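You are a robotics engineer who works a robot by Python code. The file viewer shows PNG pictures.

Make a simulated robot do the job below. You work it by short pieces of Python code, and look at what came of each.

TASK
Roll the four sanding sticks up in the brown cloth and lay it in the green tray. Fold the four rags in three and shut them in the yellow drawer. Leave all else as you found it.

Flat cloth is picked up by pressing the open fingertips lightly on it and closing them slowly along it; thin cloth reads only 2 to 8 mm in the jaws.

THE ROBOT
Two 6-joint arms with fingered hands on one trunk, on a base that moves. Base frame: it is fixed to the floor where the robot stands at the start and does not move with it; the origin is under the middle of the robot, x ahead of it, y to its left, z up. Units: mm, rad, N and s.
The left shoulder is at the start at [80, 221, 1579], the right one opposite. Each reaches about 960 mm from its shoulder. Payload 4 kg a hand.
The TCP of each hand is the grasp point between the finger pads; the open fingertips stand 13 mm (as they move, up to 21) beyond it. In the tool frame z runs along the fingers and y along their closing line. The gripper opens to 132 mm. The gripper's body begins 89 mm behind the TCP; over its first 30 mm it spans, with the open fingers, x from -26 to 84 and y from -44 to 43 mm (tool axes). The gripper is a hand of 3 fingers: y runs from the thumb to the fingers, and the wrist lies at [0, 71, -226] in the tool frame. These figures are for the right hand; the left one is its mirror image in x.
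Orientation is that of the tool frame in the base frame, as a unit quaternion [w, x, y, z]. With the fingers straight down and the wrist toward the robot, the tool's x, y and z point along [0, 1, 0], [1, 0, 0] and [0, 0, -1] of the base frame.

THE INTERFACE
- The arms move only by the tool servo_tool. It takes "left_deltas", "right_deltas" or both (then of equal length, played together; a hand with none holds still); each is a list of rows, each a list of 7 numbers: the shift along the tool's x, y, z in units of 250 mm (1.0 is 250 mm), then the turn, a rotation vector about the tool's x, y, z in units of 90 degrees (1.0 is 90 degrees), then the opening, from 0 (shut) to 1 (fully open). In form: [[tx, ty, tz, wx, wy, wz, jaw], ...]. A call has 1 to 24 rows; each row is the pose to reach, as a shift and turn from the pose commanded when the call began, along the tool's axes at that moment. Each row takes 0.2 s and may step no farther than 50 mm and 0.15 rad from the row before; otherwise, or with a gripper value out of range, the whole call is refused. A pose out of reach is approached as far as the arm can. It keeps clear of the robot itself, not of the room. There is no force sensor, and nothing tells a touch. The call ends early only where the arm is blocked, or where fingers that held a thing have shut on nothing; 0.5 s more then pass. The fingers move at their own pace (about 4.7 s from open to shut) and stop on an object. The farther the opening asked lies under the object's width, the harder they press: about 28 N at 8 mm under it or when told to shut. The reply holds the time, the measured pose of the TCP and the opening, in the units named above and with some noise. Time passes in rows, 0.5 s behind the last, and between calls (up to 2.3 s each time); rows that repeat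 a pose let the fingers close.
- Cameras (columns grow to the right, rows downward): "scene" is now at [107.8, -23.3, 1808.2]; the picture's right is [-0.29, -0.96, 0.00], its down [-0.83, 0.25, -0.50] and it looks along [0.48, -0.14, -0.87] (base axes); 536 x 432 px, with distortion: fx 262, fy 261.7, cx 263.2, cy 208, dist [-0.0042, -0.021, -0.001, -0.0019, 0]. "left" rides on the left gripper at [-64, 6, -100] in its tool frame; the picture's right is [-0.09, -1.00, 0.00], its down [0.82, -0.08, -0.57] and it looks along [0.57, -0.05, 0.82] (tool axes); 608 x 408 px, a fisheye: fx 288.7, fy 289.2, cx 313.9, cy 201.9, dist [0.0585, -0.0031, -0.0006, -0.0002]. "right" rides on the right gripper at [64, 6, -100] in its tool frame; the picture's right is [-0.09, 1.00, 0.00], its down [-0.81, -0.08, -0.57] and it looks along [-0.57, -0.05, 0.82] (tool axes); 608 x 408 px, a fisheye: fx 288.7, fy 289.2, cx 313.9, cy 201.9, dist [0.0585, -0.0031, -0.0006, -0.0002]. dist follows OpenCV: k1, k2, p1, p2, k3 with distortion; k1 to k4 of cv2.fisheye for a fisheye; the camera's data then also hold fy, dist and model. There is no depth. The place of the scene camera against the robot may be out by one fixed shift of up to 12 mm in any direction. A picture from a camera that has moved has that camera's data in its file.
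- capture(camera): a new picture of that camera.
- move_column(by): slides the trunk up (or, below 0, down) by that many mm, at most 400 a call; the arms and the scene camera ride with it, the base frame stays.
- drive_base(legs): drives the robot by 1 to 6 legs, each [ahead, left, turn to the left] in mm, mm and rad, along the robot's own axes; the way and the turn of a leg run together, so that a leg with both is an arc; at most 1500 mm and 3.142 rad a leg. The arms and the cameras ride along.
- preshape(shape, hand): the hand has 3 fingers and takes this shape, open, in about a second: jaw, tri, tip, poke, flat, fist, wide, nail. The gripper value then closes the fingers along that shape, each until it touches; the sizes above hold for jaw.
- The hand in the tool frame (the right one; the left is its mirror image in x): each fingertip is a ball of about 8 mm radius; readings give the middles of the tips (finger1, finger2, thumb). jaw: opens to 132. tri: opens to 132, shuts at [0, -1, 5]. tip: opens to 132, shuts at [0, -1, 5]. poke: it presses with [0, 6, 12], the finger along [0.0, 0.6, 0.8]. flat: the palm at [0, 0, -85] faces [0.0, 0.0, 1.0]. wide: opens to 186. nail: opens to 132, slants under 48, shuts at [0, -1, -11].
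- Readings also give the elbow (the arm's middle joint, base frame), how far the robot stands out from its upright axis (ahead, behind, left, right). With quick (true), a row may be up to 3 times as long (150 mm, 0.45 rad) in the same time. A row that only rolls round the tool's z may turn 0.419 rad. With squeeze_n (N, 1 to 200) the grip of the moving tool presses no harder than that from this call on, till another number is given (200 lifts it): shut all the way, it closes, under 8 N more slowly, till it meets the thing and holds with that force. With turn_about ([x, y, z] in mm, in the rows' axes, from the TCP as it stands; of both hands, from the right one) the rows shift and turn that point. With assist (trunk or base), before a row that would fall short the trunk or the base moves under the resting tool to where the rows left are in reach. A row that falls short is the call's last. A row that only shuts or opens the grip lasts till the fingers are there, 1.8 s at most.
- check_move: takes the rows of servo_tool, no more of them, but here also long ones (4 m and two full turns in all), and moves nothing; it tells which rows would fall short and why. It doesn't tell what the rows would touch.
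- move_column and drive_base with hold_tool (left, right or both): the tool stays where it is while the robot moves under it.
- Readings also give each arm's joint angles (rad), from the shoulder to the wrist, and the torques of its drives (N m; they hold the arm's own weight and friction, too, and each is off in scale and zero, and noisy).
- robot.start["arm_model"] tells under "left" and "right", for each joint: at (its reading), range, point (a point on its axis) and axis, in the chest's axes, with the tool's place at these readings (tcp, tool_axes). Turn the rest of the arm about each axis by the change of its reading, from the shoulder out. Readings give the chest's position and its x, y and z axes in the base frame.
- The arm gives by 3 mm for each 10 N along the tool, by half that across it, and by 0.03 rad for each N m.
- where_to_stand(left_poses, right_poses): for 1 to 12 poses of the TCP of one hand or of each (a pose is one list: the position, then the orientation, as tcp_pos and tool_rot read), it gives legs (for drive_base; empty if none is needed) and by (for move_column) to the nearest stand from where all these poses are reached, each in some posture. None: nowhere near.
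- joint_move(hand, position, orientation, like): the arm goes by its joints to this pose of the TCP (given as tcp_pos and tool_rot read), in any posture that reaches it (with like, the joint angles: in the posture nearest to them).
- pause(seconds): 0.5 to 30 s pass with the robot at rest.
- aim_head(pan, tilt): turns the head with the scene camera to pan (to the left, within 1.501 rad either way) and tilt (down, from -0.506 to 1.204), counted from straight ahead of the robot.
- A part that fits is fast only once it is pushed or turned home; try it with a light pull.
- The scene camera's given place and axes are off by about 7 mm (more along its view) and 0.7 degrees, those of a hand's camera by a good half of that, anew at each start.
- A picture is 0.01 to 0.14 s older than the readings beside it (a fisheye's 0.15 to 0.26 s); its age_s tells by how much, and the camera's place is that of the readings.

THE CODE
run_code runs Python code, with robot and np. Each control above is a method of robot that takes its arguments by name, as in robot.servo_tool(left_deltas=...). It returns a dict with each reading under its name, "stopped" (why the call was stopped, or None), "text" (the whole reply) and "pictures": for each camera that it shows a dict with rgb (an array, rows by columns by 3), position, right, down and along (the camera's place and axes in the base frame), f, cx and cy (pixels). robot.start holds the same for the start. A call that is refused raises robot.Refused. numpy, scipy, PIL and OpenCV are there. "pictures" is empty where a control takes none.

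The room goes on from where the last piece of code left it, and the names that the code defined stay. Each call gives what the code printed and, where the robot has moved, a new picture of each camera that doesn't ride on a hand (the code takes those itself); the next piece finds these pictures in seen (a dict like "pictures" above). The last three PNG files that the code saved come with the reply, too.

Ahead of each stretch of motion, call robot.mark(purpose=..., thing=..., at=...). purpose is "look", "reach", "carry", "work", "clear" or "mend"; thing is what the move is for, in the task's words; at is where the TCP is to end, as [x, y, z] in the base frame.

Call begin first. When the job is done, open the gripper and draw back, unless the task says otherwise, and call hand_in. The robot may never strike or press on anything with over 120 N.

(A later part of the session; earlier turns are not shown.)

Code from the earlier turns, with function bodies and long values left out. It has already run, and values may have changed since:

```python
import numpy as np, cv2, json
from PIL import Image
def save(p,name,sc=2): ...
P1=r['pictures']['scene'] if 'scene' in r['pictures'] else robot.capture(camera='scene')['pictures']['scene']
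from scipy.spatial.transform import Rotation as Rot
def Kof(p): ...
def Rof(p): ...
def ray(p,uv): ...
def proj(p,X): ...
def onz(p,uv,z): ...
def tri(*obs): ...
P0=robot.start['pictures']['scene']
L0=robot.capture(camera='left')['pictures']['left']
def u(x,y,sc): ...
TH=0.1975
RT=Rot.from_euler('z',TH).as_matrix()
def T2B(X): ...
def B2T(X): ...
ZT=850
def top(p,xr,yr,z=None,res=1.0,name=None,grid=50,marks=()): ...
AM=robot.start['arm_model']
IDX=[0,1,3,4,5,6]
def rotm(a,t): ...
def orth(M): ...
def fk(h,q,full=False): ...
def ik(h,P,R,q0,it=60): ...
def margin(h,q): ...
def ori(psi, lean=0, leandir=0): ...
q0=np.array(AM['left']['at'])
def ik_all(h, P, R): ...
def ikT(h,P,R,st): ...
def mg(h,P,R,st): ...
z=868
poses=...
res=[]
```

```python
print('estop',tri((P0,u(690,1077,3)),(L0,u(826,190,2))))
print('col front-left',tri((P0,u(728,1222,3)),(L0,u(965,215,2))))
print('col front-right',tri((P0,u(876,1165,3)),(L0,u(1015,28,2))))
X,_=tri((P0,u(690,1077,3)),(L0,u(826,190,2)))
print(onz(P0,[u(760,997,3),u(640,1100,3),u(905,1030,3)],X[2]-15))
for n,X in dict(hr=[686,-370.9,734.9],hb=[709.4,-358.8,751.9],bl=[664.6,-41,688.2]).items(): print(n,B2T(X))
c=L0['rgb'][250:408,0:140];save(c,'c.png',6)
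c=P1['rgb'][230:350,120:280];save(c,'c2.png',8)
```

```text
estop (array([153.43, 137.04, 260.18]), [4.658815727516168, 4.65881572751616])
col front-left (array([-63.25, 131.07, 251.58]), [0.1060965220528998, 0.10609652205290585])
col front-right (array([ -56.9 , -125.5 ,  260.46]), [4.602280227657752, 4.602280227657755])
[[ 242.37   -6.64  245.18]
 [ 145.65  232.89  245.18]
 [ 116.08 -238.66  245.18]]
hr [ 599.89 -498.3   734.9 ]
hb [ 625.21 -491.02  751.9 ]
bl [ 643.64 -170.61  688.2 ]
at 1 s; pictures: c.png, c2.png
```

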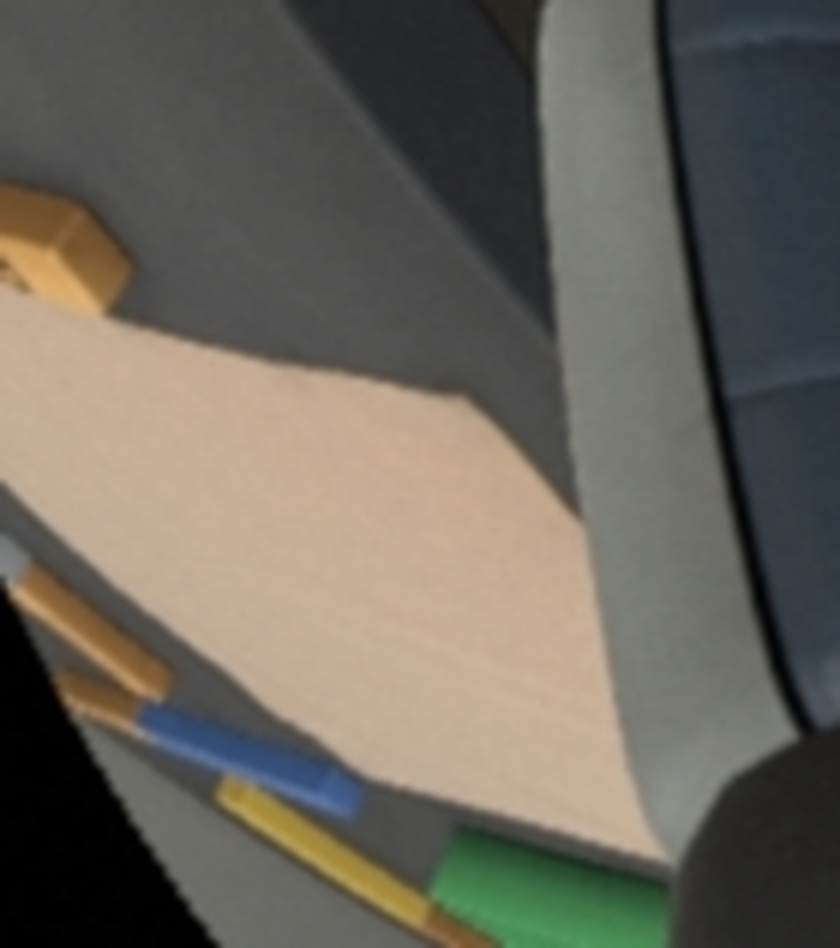

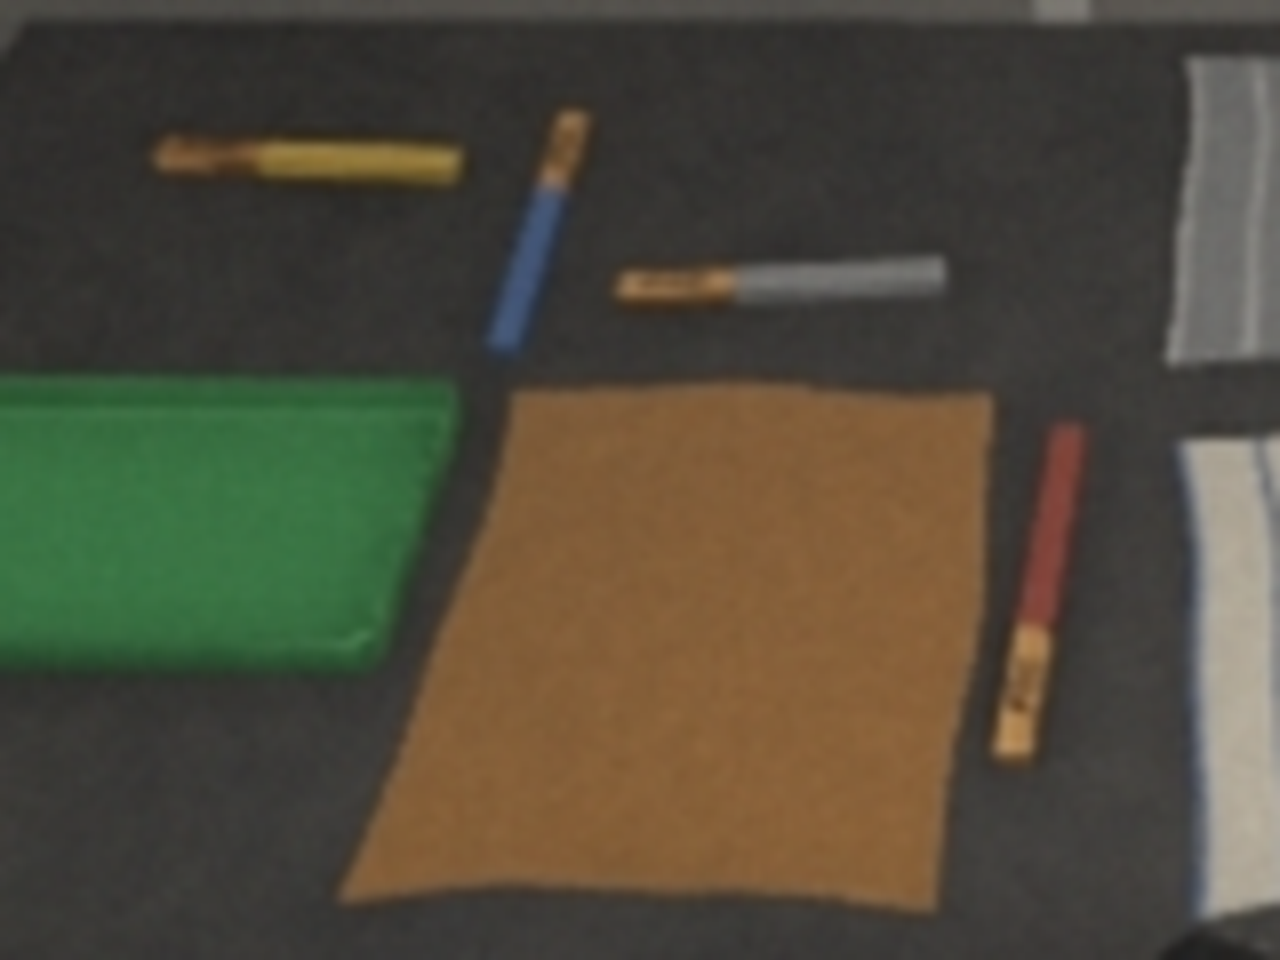

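```python
from scipy.spatial.transform import Slerp
from scipy.interpolate import PchipInterpolator, CubicSpline
def q2R(q): return Rot.from_quat([q[1],q[2],q[3],q[0]]).as_matrix()
S={}   # last readings
CMD={} # commanded pose (table axes) and opening
def meas(h): return B2T(S[h+'_tcp_pos']), RT.T@q2R(S[h+'_tool_rot'])
def resync(*hs):
    for h in hs or('left','right'):
        P,R=meas(h);CMD[h]=[P,R,CMD[h][2] if h in CMD else 132.]
def upd(r):
    S.update({k:v for k,v in r.items() if k not in('pictures',)});return r
def stand():
    c=B2T(S['chest position']);a=RT.T@np.array(S['chest axes'][0]);return (c[0],c[1],np.arctan2(a[1],a[0]),c[2])
def psi_of(R): return np.degrees(np.arctan2(R[1,1],R[0,1]))
def report():
    for h in('left','right'):
        P,R=meas(h);e=P-CMD[h][0];a=Rot.from_matrix(R@CMD[h][1].T).as_rotvec()
        print(f"{h}: P {P.round(1)} psi {psi_of(R):.0f} z {R[:,2]} w {S[h+'_grip_width']} | err {e.round(1)} rot {np.round(a*1000)} q {np.array(S[h+'_joint angles'])[IDX]} tq {np.array(S[h+'_joint torques'])[IDX]}")
    print('t',S['time'],'stand',np.round(stand(),3),'stopped',S['stopped'])
upd(r0:=robot.start); upd({k:v for k,v in robot.capture(camera='scene').items()}); resync(); report()
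WMAX={'left':132.,'right':132.}
def dense(h,way,n=240,smooth=True):
    # way: list of (P,R,w[,t]); starts at the commanded pose
    P=[CMD[h][0]];R=[CMD[h][1]];W=[CMD[h][2]];t=[0.]
    for w in way:
        P.append(np.array(w[0],float) if w[0] is not None else P[-1]);R.append(w[1] if w[1] is not None else R[-1]);W.append(w[2] if w[2] is not None else W[-1])
        t.append(w[3] if len(w)>3 else t[-1]+max(np.linalg.norm(P[-1]-P[-2])/50,Rot.from_matrix(R[-1]@R[-2].T).magnitude()/.15,.3))
    t=np.array(t)/t[-1];s=np.linspace(0,1,n)
    Pp=PchipInterpolator(t,np.array(P))(s) if smooth and len(t)>2 else np.array([np.interp(s,t,c) for c in np.array(P).T]).T
    return Pp,Slerp(t,Rot.from_matrix(np.array(R)))(s).as_matrix(),np.interp(s,t,W)
def jdense(h,P,R,w=None,n=240,st=None):
    st=st or stand();qa=ikT(h,CMD[h][0],CMD[h][1],stand());qb=ikT(h,P,R,st);st=stand()
    Rc=rotm([0,0,1],st[2]);o=np.array([st[0],st[1],st[3]]);s=np.linspace(0,1,n)
    F=[fk(h,qa+(qb-qa)*x) for x in s];Ps=np.array([Rc@f[0]+o for f in F]);Rs=np.array([Rc@f[1] for f in F])
    Ps+=(CMD[h][0]-Ps[0])*(1-s)[:,None]
    return Ps,Rs,np.linspace(CMD[h][2],CMD[h][2] if w is None else w,n)
def timing(D,v=45,wv=.135,ease=(.45,.8),end=(.75,.35)):
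    n=len(next(iter(D.values()))[0]);c=np.zeros(n-1)+1e-6
    vv=np.broadcast_to(v(np.linspace(0,1,n-1)) if callable(v) else v,(n-1,))
    for P,R,W in D.values():
        c=np.maximum(c,np.linalg.norm(np.diff(P,axis=0),axis=1)/vv);c=np.maximum(c,Rot.from_matrix(R[1:]@R[:-1].transpose(0,2,1)).magnitude()/wv)
    s=np.r_[0,np.cumsum(c)];N=1
    while True:
        st=np.ones(N)
        for i,e in enumerate(ease):
            if i<N: st[i]=min(st[i],e)
        for i,e in enumerate(end[::-1]):
            if i<N: st[N-1-i]=min(st[N-1-i],e)
        if st.sum()>=s[-1]:break
        N+=1
    f=np.interp(np.cumsum(st)/st.sum()*s[-1],s,np.arange(n));out={}
    for h,(P,R,W) in D.items():
        out[h]=list(zip(np.array([np.interp(f,np.arange(n),c) for c in P.T]).T,Slerp(np.arange(n),Rot.from_matrix(R))(f).as_matrix(),np.interp(f,np.arange(n),W)))
    return out
def audit(T,st=None,quiet=False):
    st=st or stand();ok=True
    for h,L in T.items():
        qs=[ikT(h,P,R,st) for P,R,w in L]
        if any(q is None for q in qs): print(h,'OUT OF REACH rows',[i for i,q in enumerate(qs) if q is None]);ok=False;continue
        qs=np.array(qs);m=[margin(h,q) for q in qs];j=np.abs(np.diff(qs,axis=0)).max() if len(qs)>1 else 0
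        if min(m)<0.0 or j>1: ok=False
        if not quiet or not ok: print(h,len(L),'rows; margin %.2f at %d'%(min(m),np.argmin(m)),qs[np.argmin(m)][IDX],'max joint step %.2f'%j,'elbow min %.2f'%qs[:,3].min())
    return ok
def rows(h,L):
    P0,R0,_=CMD[h]
    return [list(map(float,np.r_[R0.T@(P-P0)/250,Rot.from_matrix(R0.T@R).as_rotvec()/(np.pi/2),np.clip(w/WMAX[h],0,1)])) for P,R,w in L]
def play(T,force=False,**kw):
    if not audit(T,quiet=True) and not force: raise RuntimeError('audit')
    N=len(next(iter(T.values())));k=int(np.ceil(N/24));cut=np.linspace(0,N,k+1).round().astype(int)
    for a,b in zip(cut[:-1],cut[1:]):
        r=upd(robot.servo_tool(**{h+'_deltas':rows(h,L[a:b]) for h,L in T.items()},**kw))
        for h,L in T.items(): CMD[h]=[np.array(L[b-1][0]),L[b-1][1],L[b-1][2]]
        if r['stopped']: print('STOPPED',r['stopped']);report();raise RuntimeError('stopped')
    return r
def chk(T):
    r=robot.check_move(**{h+'_deltas':rows(h,L[:24]) for h,L in T.items()});print(r['text'])
def mark(p,thing,at): robot.mark(purpose=p,thing=thing,at=[float(x) for x in T2B(at).round()])
def cap(c):
    r=robot.capture(camera=c);return r['pictures'][c]
def best(h,P,psi,st,dpsi=(0,),leans=(0,)):
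    o=[]
    for d in dpsi:
        for l in leans:
            R=ori(psi+d,l,-90 if h=='right' else 90);q=ikT(h,P,R,st)
            if q is not None and q[6]*(-1 if h=='left' else 1)*SG>0: o.append((round(min(margin(h,q),q[3]-.45),2),d,l))
    return max(o) if o else (-1,0,0)
SG=1
print(ikT('right',(790,240,868),ori(180),(430,240,0,1400)),ikT('left',(790,240,868),ori(180),(430,240,0,1400)))
for st in[(450,400,0,1380),(450,430,0,1380),(470,400,0,1420),(470,330,0,1420),(470,260,0,1440),(450,240,0,1500),(420,240,0,1520)]:
    print(st,'yel',best('left',(1188,575,z),-183,st),best('left',(1188,575,z),-178,st,leans=(0,6)),'blueR',best('right',(1125,398,z),91,st),'blueL',best('left',(1125,398,z),-89,st),'greyL',best('left',(1078,232,z),-177,st),'redR',best('right',(855,55,z),83,st),best('right',(855,55,z+50),100,st),'plL',best('left',(790,240,z+50),180,st),'plR',best('right',(790,240,z+50),180,st))
```

```text
left: P [414.6 -32.2 873.5] psi -11 z [ 0.  0. -1.] w 131.8 | err [0. 0. 0.] rot [0. 0. 0.] q [-0.4   0.2   1.12  0.28 -1.97  0.42] tq [ 0.44 11.81  5.97  0.28 -0.42 -0.02]
right: P [ 390.3 -411.4  879.7] psi -11 z [ 0.  0. -1.] w 131.8 | err [0. 0. 0.] rot [0. 0. 0.] q [ 0.23  0.29  1.03 -0.16 -1.99 -0.24] tq [ 0.21 14.09  8.29 -0.07 -0.27 -0.03]
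t 0.0 stand [   3.43   -1.71   -0.2  1579.1 ] stopped None
[-0.8  -0.19  0.    2.07 -0.49 -1.38 -2.37] [-0.81 -0.18  0.    2.06 -0.49 -1.38 -2.37]
(450, 400, 0, 1380) yel (np.float64(-0.11), 0, 0) (np.float64(0.04), 0, 6) blueR (-1, 0, 0) blueL (-1, 0, 0) greyL (np.float64(0.4), 0, 0) redR (-1, 0, 0) (-1, 0, 0) plL (np.float64(0.34), 0, 0) plR (-1, 0, 0)
(450, 430, 0, 1380) yel (np.float64(-0.05), 0, 0) (np.float64(0.1), 0, 6) blueR (-1, 0, 0) blueL (-1, 0, 0) greyL (np.float64(0.22), 0, 0) redR (-1, 0, 0) (-1, 0, 0) plL (np.float64(0.34), 0, 0) plR (-1, 0, 0)
(470, 400, 0, 1420) yel (np.float64(-0.11), 0, 0) (np.float64(0.06), 0, 6) blueR (-1, 0, 0) blueL (-1, 0, 0) greyL (np.float64(0.36), 0, 0) redR (-1, 0, 0) (-1, 0, 0) plL (np.float64(0.4), 0, 0) plR (-1, 0, 0)
(470, 330, 0, 1420) yel (-1, 0, 0) (np.float64(-0.09), 0, 6) blueR (-1, 0, 0) blueL (np.float64(0.22), 0, 0) greyL (np.float64(0.63), 0, 0) redR (-1, 0, 0) (-1, 0, 0) plL (np.float64(0.42), 0, 0) plR (-1, 0, 0)
(470, 260, 0, 1440) yel (-1, 0, 0) (-1, 0, 0) blueR (-1, 0, 0) blueL (np.float64(0.32), 0, 0) greyL (np.float64(0.51), 0, 0) redR (-1, 0, 0) (-1, 0, 0) plL (np.float64(0.45), 0, 0) plR (-1, 0, 0)
(450, 240, 0, 1500) yel (-1, 0, 0) (-1, 0, 0) blueR (-1, 0, 0) blueL (-1, 0, 0) greyL (np.float64(0.51), 0, 0) redR (-1, 0, 0) (-1, 0, 0) plL (np.float64(0.6), 0, 0) plR (-1, 0, 0)
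(420, 240, 0, 1520) yel (-1, 0, 0) (-1, 0, 0) blueR (-1, 0, 0) blueL (-1, 0, 0) greyL (np.float64(0.18), 0, 0) redR (-1, 0, 0) (-1, 0, 0) plL (np.float64(0.71), 0, 0) plR (-1, 0, 0)
at 1 s; pictures: none, as the robot has not moved
```

```python
def best(h,P,psi,st,dpsi=(0,),leans=(0,)):
    o=[]
    for d in dpsi:
        for l in leans:
            R=ori(psi+d,l,-90 if h=='right' else 90);q=ikT(h,P,R,st)
            if q is not None and q[6]<0: o.append((round(float(min(margin(h,q),q[3]-.45)),2),d,l))
    return max(o) if o else (-1,0,0)
for st in[(450,400,0,1380),(450,430,0,1380),(480,430,0,1420),(480,460,0,1420),(470,260,0,1440),(450,240,0,1500),(420,240,0,1520),(400,240,0,1540)]:
    print(st,'yel',best('left',(1188,575,z),-183,st),best('left',(1188,575,z),-178,st,leans=(0,)),'blueR',best('right',(1125,398,z),91,st),'greyR',best('right',(1078,232,z),183,st),'greyL',best('left',(1078,232,z),-177,st),'redR',best('right',(855,55,z),83,st),best('right',(855,55,z+50),100,st),'plL',best('left',(790,240,z+50),180,st),'plR',best('right',(790,240,z+50),180,st))
```

```text
(450, 400, 0, 1380) yel (-0.11, 0, 0) (0.0, 0, 0) blueR (-1, 0, 0) greyR (-0.09, 0, 0) greyL (0.4, 0, 0) redR (0.18, 0, 0) (0.24, 0, 0) plL (0.34, 0, 0) plR (0.1, 0, 0)
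(450, 430, 0, 1380) yel (-0.05, 0, 0) (0.06, 0, 0) blueR (0.09, 0, 0) greyR (-1, 0, 0) greyL (0.22, 0, 0) redR (0.23, 0, 0) (0.28, 0, 0) plL (0.34, 0, 0) plR (0.0, 0, 0)
(480, 430, 0, 1420) yel (-0.04, 0, 0) (0.08, 0, 0) blueR (0.2, 0, 0) greyR (-1, 0, 0) greyL (0.25, 0, 0) redR (0.33, 0, 0) (0.4, 0, 0) plL (0.39, 0, 0) plR (0.05, 0, 0)
(480, 460, 0, 1420) yel (0.02, 0, 0) (0.15, 0, 0) blueR (0.28, 0, 0) greyR (-1, 0, 0) greyL (-0.06, 0, 0) redR (0.39, 0, 0) (0.44, 0, 0) plL (0.4, 0, 0) plR (-1, 0, 0)
(470, 260, 0, 1440) yel (-1, 0, 0) (-1, 0, 0) blueR (-1, 0, 0) greyR (0.26, 0, 0) greyL (0.51, 0, 0) redR (0.04, 0, 0) (0.11, 0, 0) plL (0.45, 0, 0) plR (0.38, 0, 0)
(450, 240, 0, 1500) yel (-1, 0, 0) (-1, 0, 0) blueR (-1, 0, 0) greyR (0.36, 0, 0) greyL (0.51, 0, 0) redR (0.15, 0, 0) (0.22, 0, 0) plL (0.6, 0, 0) plR (0.6, 0, 0)
(420, 240, 0, 1520) yel (-1, 0, 0) (-1, 0, 0) blueR (-1, 0, 0) greyR (0.27, 0, 0) greyL (0.18, 0, 0) redR (0.22, 0, 0) (0.28, 0, 0) plL (0.71, 0, 0) plR (0.7, 0, 0)
(400, 240, 0, 1540) yel (-1, 0, 0) (-1, 0, 0) blueR (-1, 0, 0) greyR (-1, 0, 0) greyL (-1, 0, 0) redR (0.28, 0, 0) (0.33, 0, 0) plL (0.7, 0, 0) plR (0.7, 0, 0)
at 1 s; pictures: none, as the robot has not moved
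```

```python
print('legs',B2T(onz(P1,[u(385,1255,3),u(402,1240,3),u(415,1075,3)],0)), B2T(onz(P0,[u(1000,555,3),u(305,1005,3),u(320,990,3)],0)))
for st in[(490,390,0,1390),(500,390,0,1400),(500,400,0,1400)]:
    print(st,'yel',[best('left',(1188,575,z),p,st)[0] for p in(-183,-178,-174)],'blueR',best('right',(1125,398,z),91,st),'greyL',best('left',(1078,232,z),-177,st),'redR',best('right',(855,55,z),83,st),best('right',(855,55,z+50),100,st),'plL',best('left',(875,240,z+50),180,st),'plR',best('right',(875,240,z),180,st),best('right',(875,240,z+50),180,st))
SA=(500,390,0,1400)
def rel(P,R,sa,sb):
    # pose that rides along from stand sb to stand sa
    M=rotm([0,0,1],sa[2]-sb[2]);return M@(np.array(P,float)-[sb[0],sb[1],sb[3]])+[sa[0],sa[1],sa[3]],M@R
GL=((1080,590,1000),ori(-165));GR=((860,50,975),ori(90))
D={'left':jdense('left',*GL,w=60,st=SA),'right':jdense('right',*GR,w=60,st=SA)}
T=timing(D,v=48,wv=.145);audit(T)
for h in T:
    for P,R,w in T[h][::2]:print(h,P.round(),round(psi_of(R)),R[:,2])
chk(T)
```

```text
legs [[ 665.75  778.23    0.  ]
 [ 692.05  754.52   -0.  ]
 [1012.19  849.11   -0.  ]] [[  945.52 -1158.73     0.  ]
 [  685.9    792.78    -0.  ]
 [  700.83   758.11    -0.  ]]
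(490, 390, 0, 1390) yel [-0.13, -0.02, 0.07] blueR (0.19, 0, 0) greyL (0.62, 0, 0) redR (0.19, 0, 0) (0.26, 0, 0) plL (0.42, 0, 0) plR (0.15, 0, 0) (0.12, 0, 0)
(500, 390, 0, 1400) yel [-0.13, -0.02, 0.08] blueR (0.19, 0, 0) greyL (0.64, 0, 0) redR (0.22, 0, 0) (0.29, 0, 0) plL (0.43, 0, 0) plR (0.17, 0, 0) (0.14, 0, 0)
(500, 400, 0, 1400) yel [-0.11, 0.01, 0.1] blueR (0.18, 0, 0) greyL (0.6, 0, 0) redR (0.24, 0, 0) (0.3, 0, 0) plL (0.43, 0, 0) plR (0.13, 0, 0) (0.1, 0, 0)
left 25 rows; margin 0.05 at 0 [-0.4   0.21  1.12  0.26 -1.96  0.36] max joint step 0.14 elbow min 1.12
right 25 rows; margin 0.02 at 0 [ 0.23  0.29  1.03 -0.17 -1.98 -0.28] max joint step 0.08 elbow min 1.03
left [422. -39. 877.] -14 [ 0.02 -0.04 -1.  ]
left [452. -62. 896.] -23 [ 0.07 -0.21 -0.98]
left [480. -83. 923.] -34 [ 0.1  -0.37 -0.92]
left [502. -98. 954.] -46 [ 0.09 -0.51 -0.86]
left [ 518. -105.  985.] -61 [ 0.05 -0.6  -0.8 ]
left [ 531. -105. 1016.] -79 [-0.01 -0.65 -0.76]
left [ 540.  -96. 1044.] -100 [-0.08 -0.66 -0.75]
left [ 549.  -79. 1069.] -119 [-0.14 -0.62 -0.77]
left [ 559.  -55. 1092.] -136 [-0.17 -0.54 -0.82]
left [ 570.  -23. 1113.] -149 [-0.17 -0.42 -0.89]
left [ 585.   14. 1136.] -161 [-0.13 -0.28 -0.95]
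left [ 602.   56. 1162.] -171 [-0.06 -0.1  -0.99]
left [ 611.   80. 1179.] -176 [-0.  0. -1.]
right [ 393. -412.  883.] -10 [ 0.02  0.01 -1.  ]
right [ 403. -412.  898.] -2 [ 0.07  0.03 -1.  ]
right [ 410. -412.  916.] 6 [ 0.12  0.05 -0.99]
right [ 413. -411.  937.] 14 [ 0.15  0.08 -0.99]
right [ 412. -410.  959.] 22 [ 0.17  0.1  -0.98]
right [ 408. -408.  982.] 31 [ 0.18  0.12 -0.98]
right [ 399. -407. 1007.] 39 [ 0.17  0.13 -0.98]
right [ 387. -405. 1032.] 47 [ 0.16  0.13 -0.98]
right [ 372. -405. 1058.] 55 [ 0.13  0.12 -0.98]
right [ 352. -404. 1084.] 62 [ 0.1   0.1  -0.99]
right [ 330. -405. 1111.] 69 [ 0.06  0.07 -1.  ]
right [ 305. -405. 1139.] 75 [ 0.02  0.03 -1.  ]
right [ 290. -406. 1154.] 79 [-0.  0. -1.]
every row is in reach
left fingertips at the last pose, as now bent (base frame): [[507.0, 182.0, 1170.0], [514.0, 159.0, 1171.0], [653.0, 213.0, 1168.0]]
right fingertips at the last pose, as now bent (base frame): [[357.0, -265.0, 1146.0], [381.0, -265.0, 1146.0], [366.0, -414.0, 1145.0]]
at 1 s; pictures: scene
```

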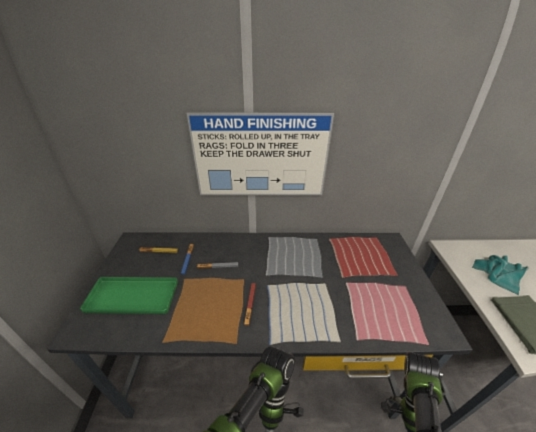

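```python
T=timing(D,v=49,wv=.148,ease=(.6,),end=(.8,.45));print(len(T['left']))
mark('reach','sanding sticks',T['left'][-1][0])
play(T);report()
def ride(old):
    new=stand()
    for h in CMD:
        P,R=rel(CMD[h][0],CMD[h][1],new,old);CMD[h][0]=P;CMD[h][1]=R
def leg(a,b):
    d=rotm([0,0,1],-a[2])@np.array([b[0]-a[0],b[1]-a[1],0]);t=b[2]-a[2]
    v=rotm([0,0,1],-t/2)@d/np.sinc(t/2/np.pi);return [float(v[0]),float(v[1]),float(t)]
def drive(*gs,**kw):
    old=stand();a=old;L=[]
    for g in gs:L.append(leg(a,g));a=g
    r=upd(robot.drive_base(legs=L,**kw));resync();report();return r
def column(z,**kw):
    r=upd(robot.move_column(by=float(z-stand()[3]),**kw));resync();report();return r
mark('reach','sanding sticks',(1080,590,1179))
r=drive(SA);print(r['text'])
```

```text
24
left: P [ 610.4   82.1 1179.2] psi -176 z [ 0. -0. -1.] w 60.3 | err [-0.9  1.9  0.1] rot [-0. -3.  4.] q [-0.09  0.27  1.95 -0.23 -1.55 -2.86] tq [ 0.78 13.11  6.98  0.02  0.47 -0.04]
right: P [ 289.  -405.1 1155.1] psi 78 z [ 0. -0. -1.] w 60.6 | err [-0.7  0.6  1. ] rot [-2. -2. -4.] q [ 0.17 -0.13  2.35 -0.76 -1.96 -2.13] tq [-0.21  6.26  8.49 -0.54  0.28 -0.07]
t 7.4 stand [   2.98   -0.9    -0.2  1579.1 ] stopped None
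left: P [1071.1  585.4 1179.6] psi -165 z [ 0.  0. -1.] w 60.3 | err [0. 0. 0.] rot [0. 0. 0.] q [-0.09  0.27  1.95 -0.23 -1.55 -2.86] tq [ 0.22 14.01  6.46 -0.06  0.69  0.02]
right: P [ 852.4   44.7 1155.2] psi 90 z [ 0. -0. -1.] w 60.6 | err [0. 0. 0.] rot [0. 0. 0.] q [ 0.17 -0.13  2.36 -0.76 -1.96 -2.13] tq [ 0.2   7.03  7.84 -0.5   0.3   0.02]
t 11.7 stand [ 492.06  384.22    0.   1579.1 ] stopped None
time: 11.7
left_tcp_pos: [935.4, 784.2, 1179.6]
left_tool_rot: [-0.001, 0.851, -0.525, 0.0]
left_grip_width: 60.3
left_shape: jaw
left_fingertips: [[-12.6, 38.6, 5.4], [12.9, 37.6, 4.8], [0.1, -39.3, 3.2]]
left_joint angles: [-0.091, 0.274, 0.0, 1.95, -0.227, -1.553, -2.861]
left_joint torques: [0.22, 14.01, 0.39, 6.46, -0.06, 0.69, 0.02]
left_elbow: [576.0, 721.0, 1228.0]
right_tcp_pos: [827.1, 211.1, 1155.2]
right_tool_rot: [0.001, -0.098, 0.995, -0.001]
right_grip_width: 60.6
right_shape: jaw
right_fingertips: [[11.8, 37.6, 4.2], [-12.5, 37.8, 4.7], [-0.7, -38.4, 3.9]]
right_joint angles: [0.171, -0.127, 0.0, 2.356, -0.757, -1.96, -2.133]
right_joint torques: [0.2, 7.03, -0.42, 7.84, -0.5, 0.3, 0.02]
right_elbow: [517.0, 273.0, 1202.0]
trunk travel left (down, up): [-832.0, 8.0]
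robot x, y, heading: [406.9, 472.7, 0.2]
stands out: [660.0, 290.0, 300.0, 410.0]
chest position: [407.1, 473.3, 1579.1]
chest axes: [[0.9803, 0.1977, -0.0015], [-0.1977, 0.9803, 0.0005], [0.0016, -0.0002, 1.0]]
head pan, tilt: [0.201, 0.602]
at 12 s; pictures: scene
```

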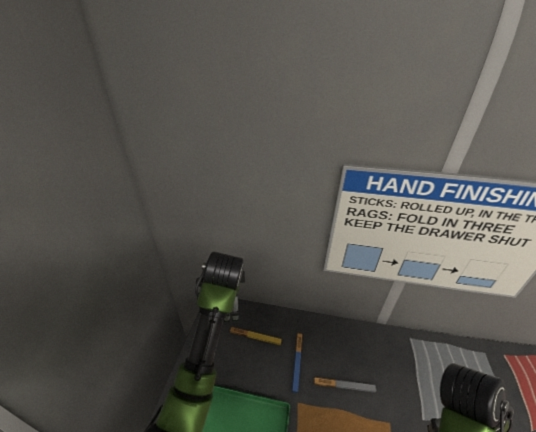

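```python
mark('look','sanding sticks',(1071,585,1179))
r=upd(robot.aim_head(pan=-0.15,tilt=1.15));A0=r['pictures']['scene'];AL0=cap('left');AR0=cap('right')
mark('reach','sanding sticks',(1071,585,1000))
r=column(1400);A1=cap('scene');AL1=cap('left');AR1=cap('right')
save(A0,'a0.png',3);save(AL1,'l.png');save(AR1,'r.png')
```

```text
Traceback (most recent call last):
  File "code13", line 3, in <module>
    r=upd(robot.aim_head(pan=-0.15,tilt=1.15));A0=r['pictures']['scene'];AL0=cap('left');AR0=cap('right')
                                                  ~~~~~~~~~~~~~^^^^^^^^^
KeyError: 'scene'
at 13 s; pictures: scene
```

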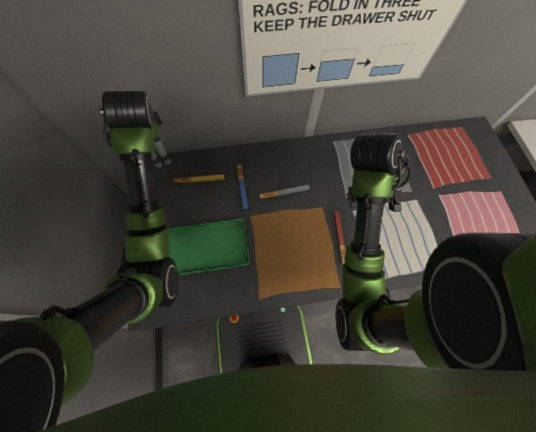

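```python
A0=cap('scene');AL0=cap('left');AR0=cap('right')
mark('reach','sanding sticks',(1071,585,1000))
r=column(1400);A1=cap('scene');AL1=cap('left');AR1=cap('right')
save(A1,'a1.png',3);save(AL1,'l.png');save(AR1,'r.png')
```

```text
left: P [1071.9  586.1 1000.9] psi -165 z [ 0.  0. -1.] w 60.3 | err [0. 0. 0.] rot [0. 0. 0.] q [-0.09  0.28  1.95 -0.23 -1.55 -2.86] tq [ 0.94 13.78  7.01  0.05  0.53 -0.04]
right: P [853.4  44.5 976.8] psi 90 z [ 0. -0. -1.] w 60.6 | err [0. 0. 0.] rot [0. 0. 0.] q [ 0.17 -0.12  2.36 -0.76 -1.96 -2.13] tq [ 0.37  6.57  8.82 -0.51  0.16 -0.03]
t 15.7 stand [ 492.94  384.55    0.   1400.  ] stopped None
at 16 s; pictures: scene, a1.png, l.png, r.png
```

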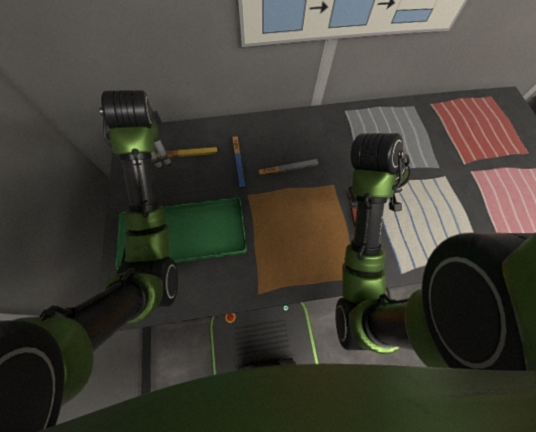

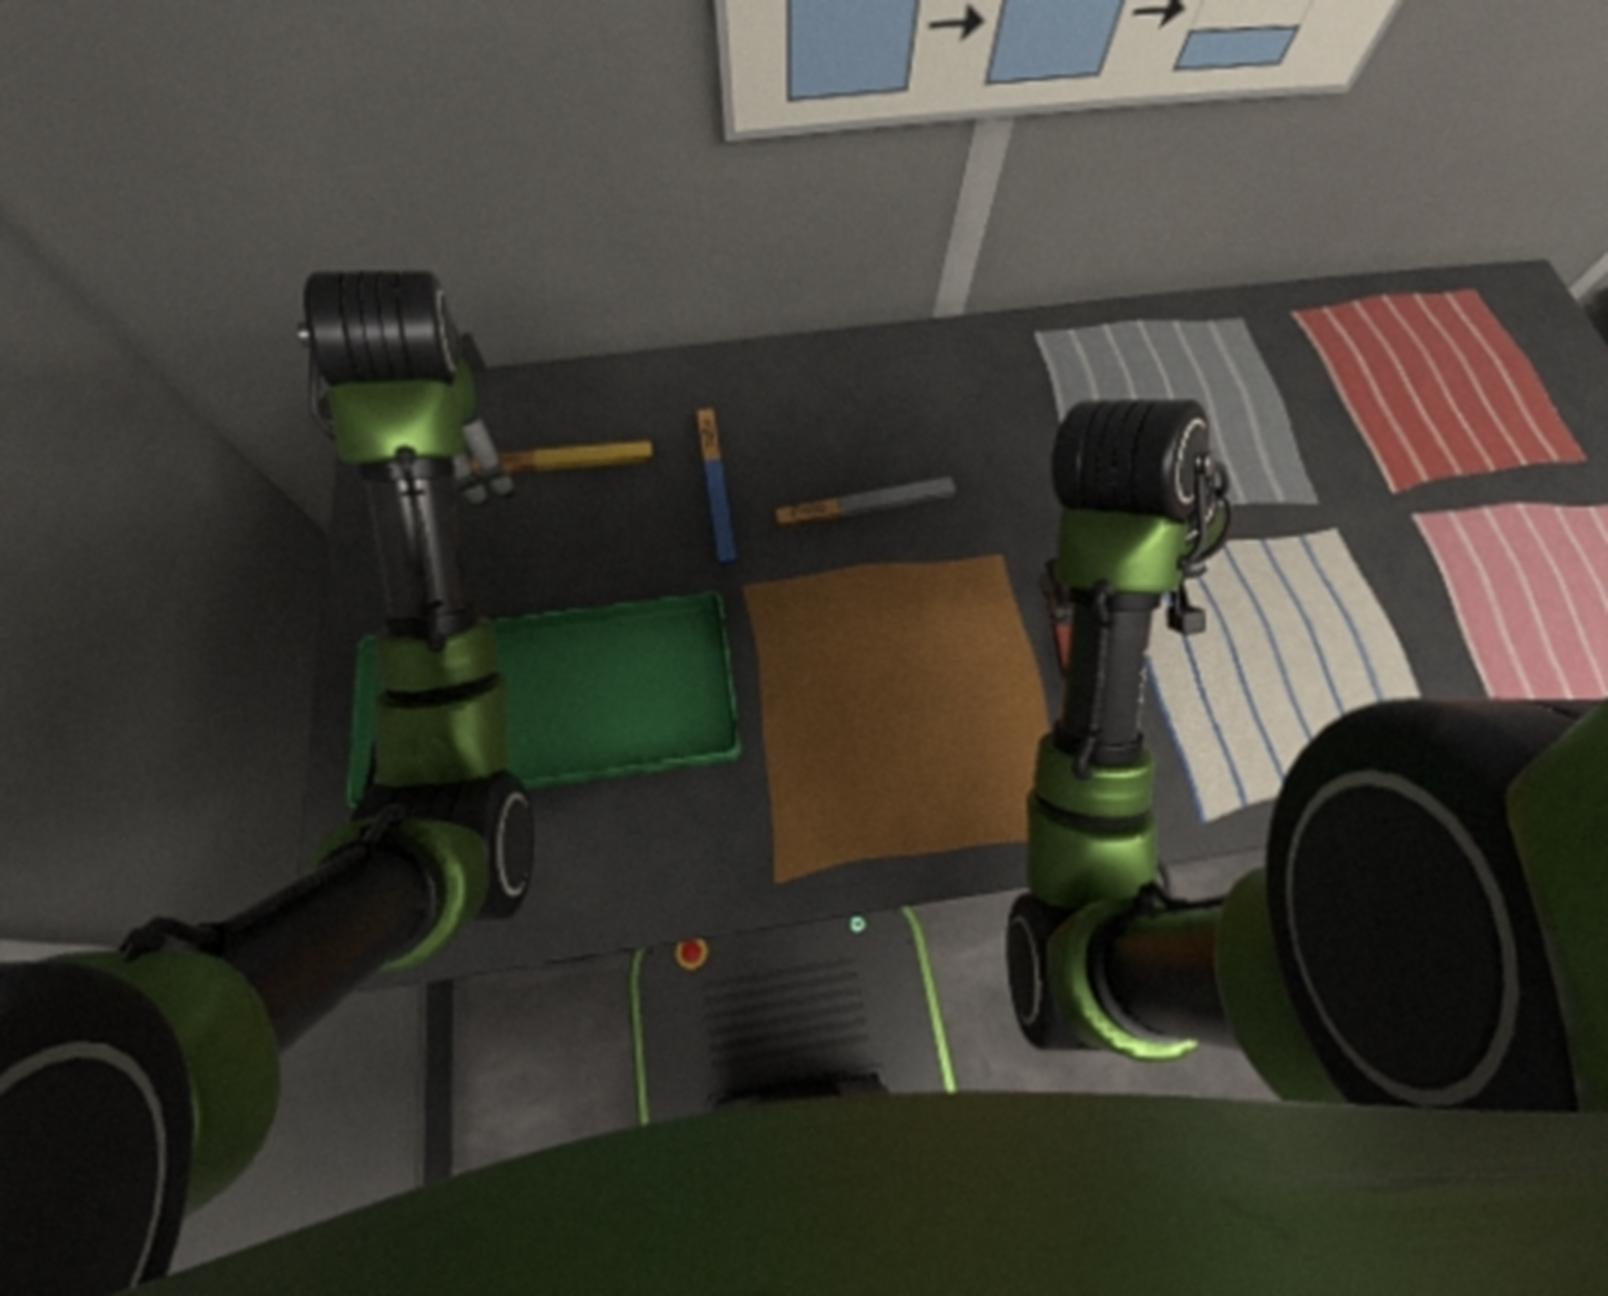

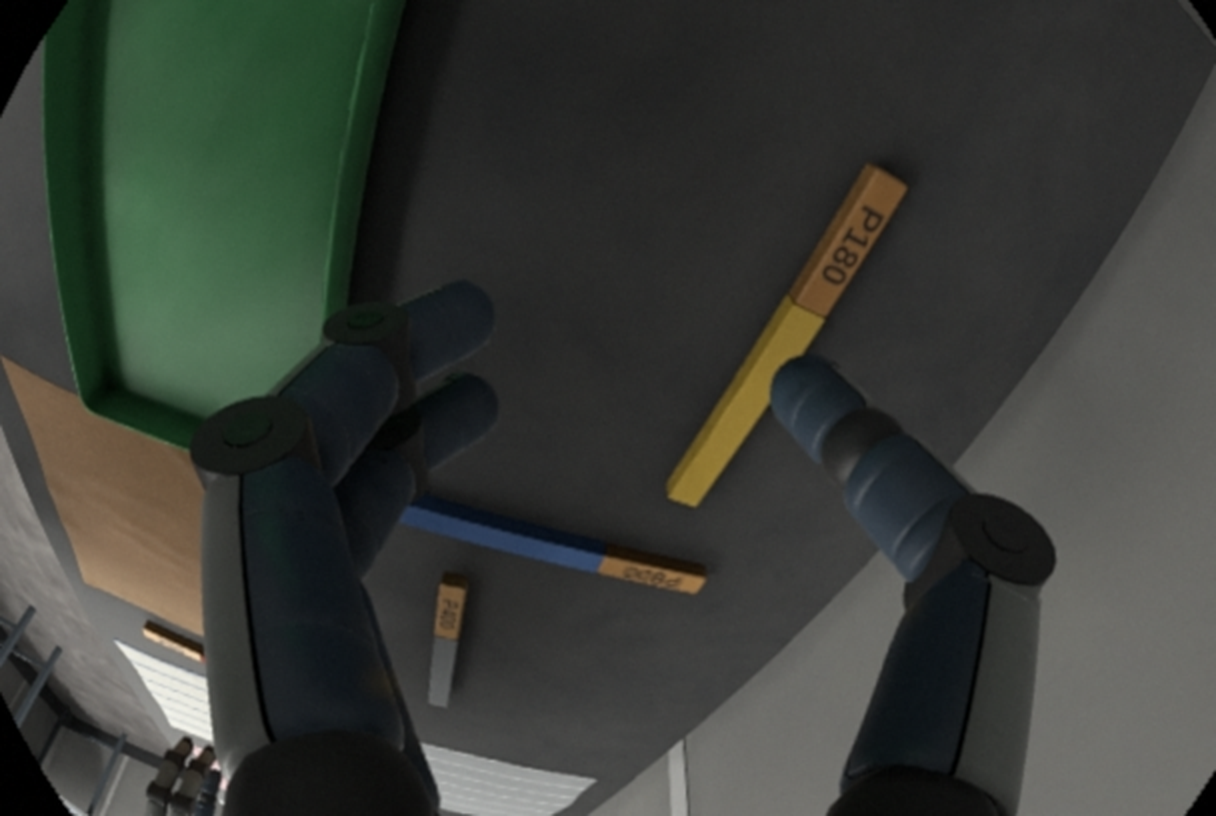

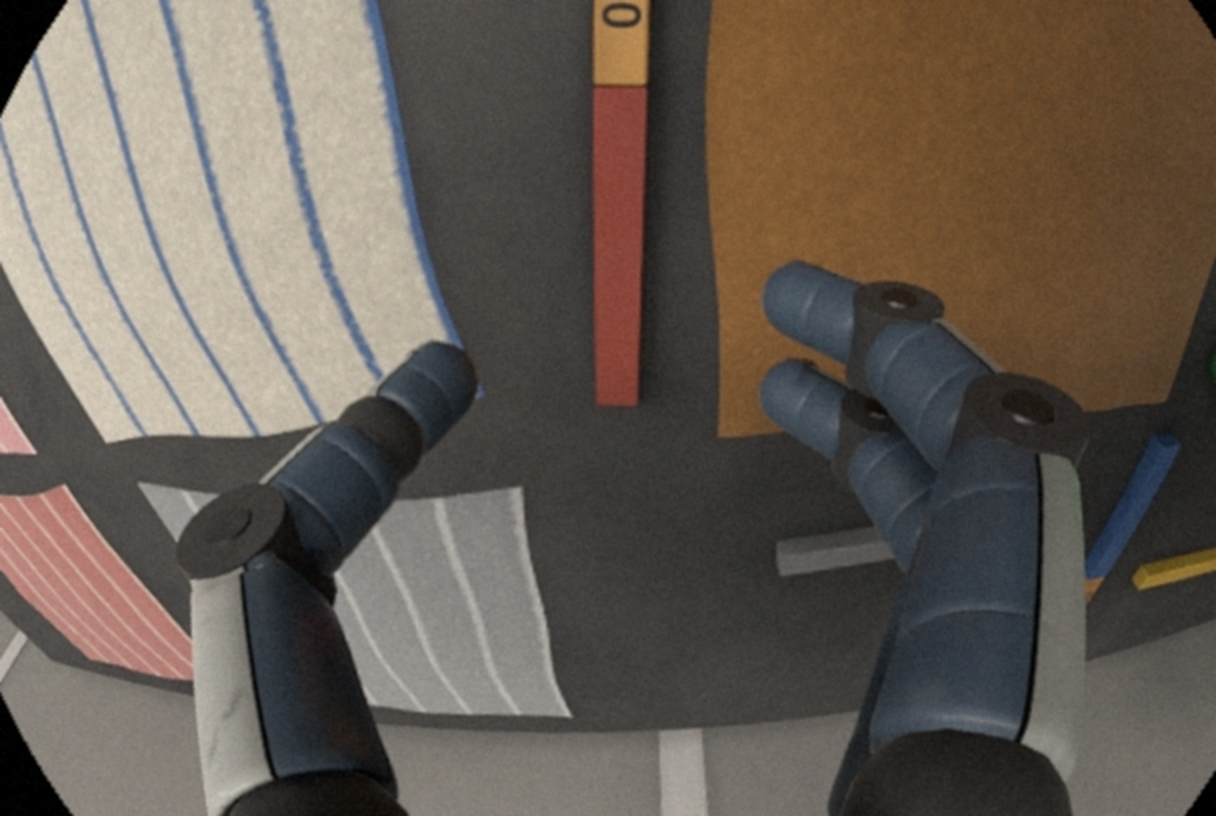

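```python
save(AL0,'l.png');save(AR0,'r.png');save(A0,'a0.png',3)
```

```text
at 16 s; pictures: l.png, r.png, a0.png
```

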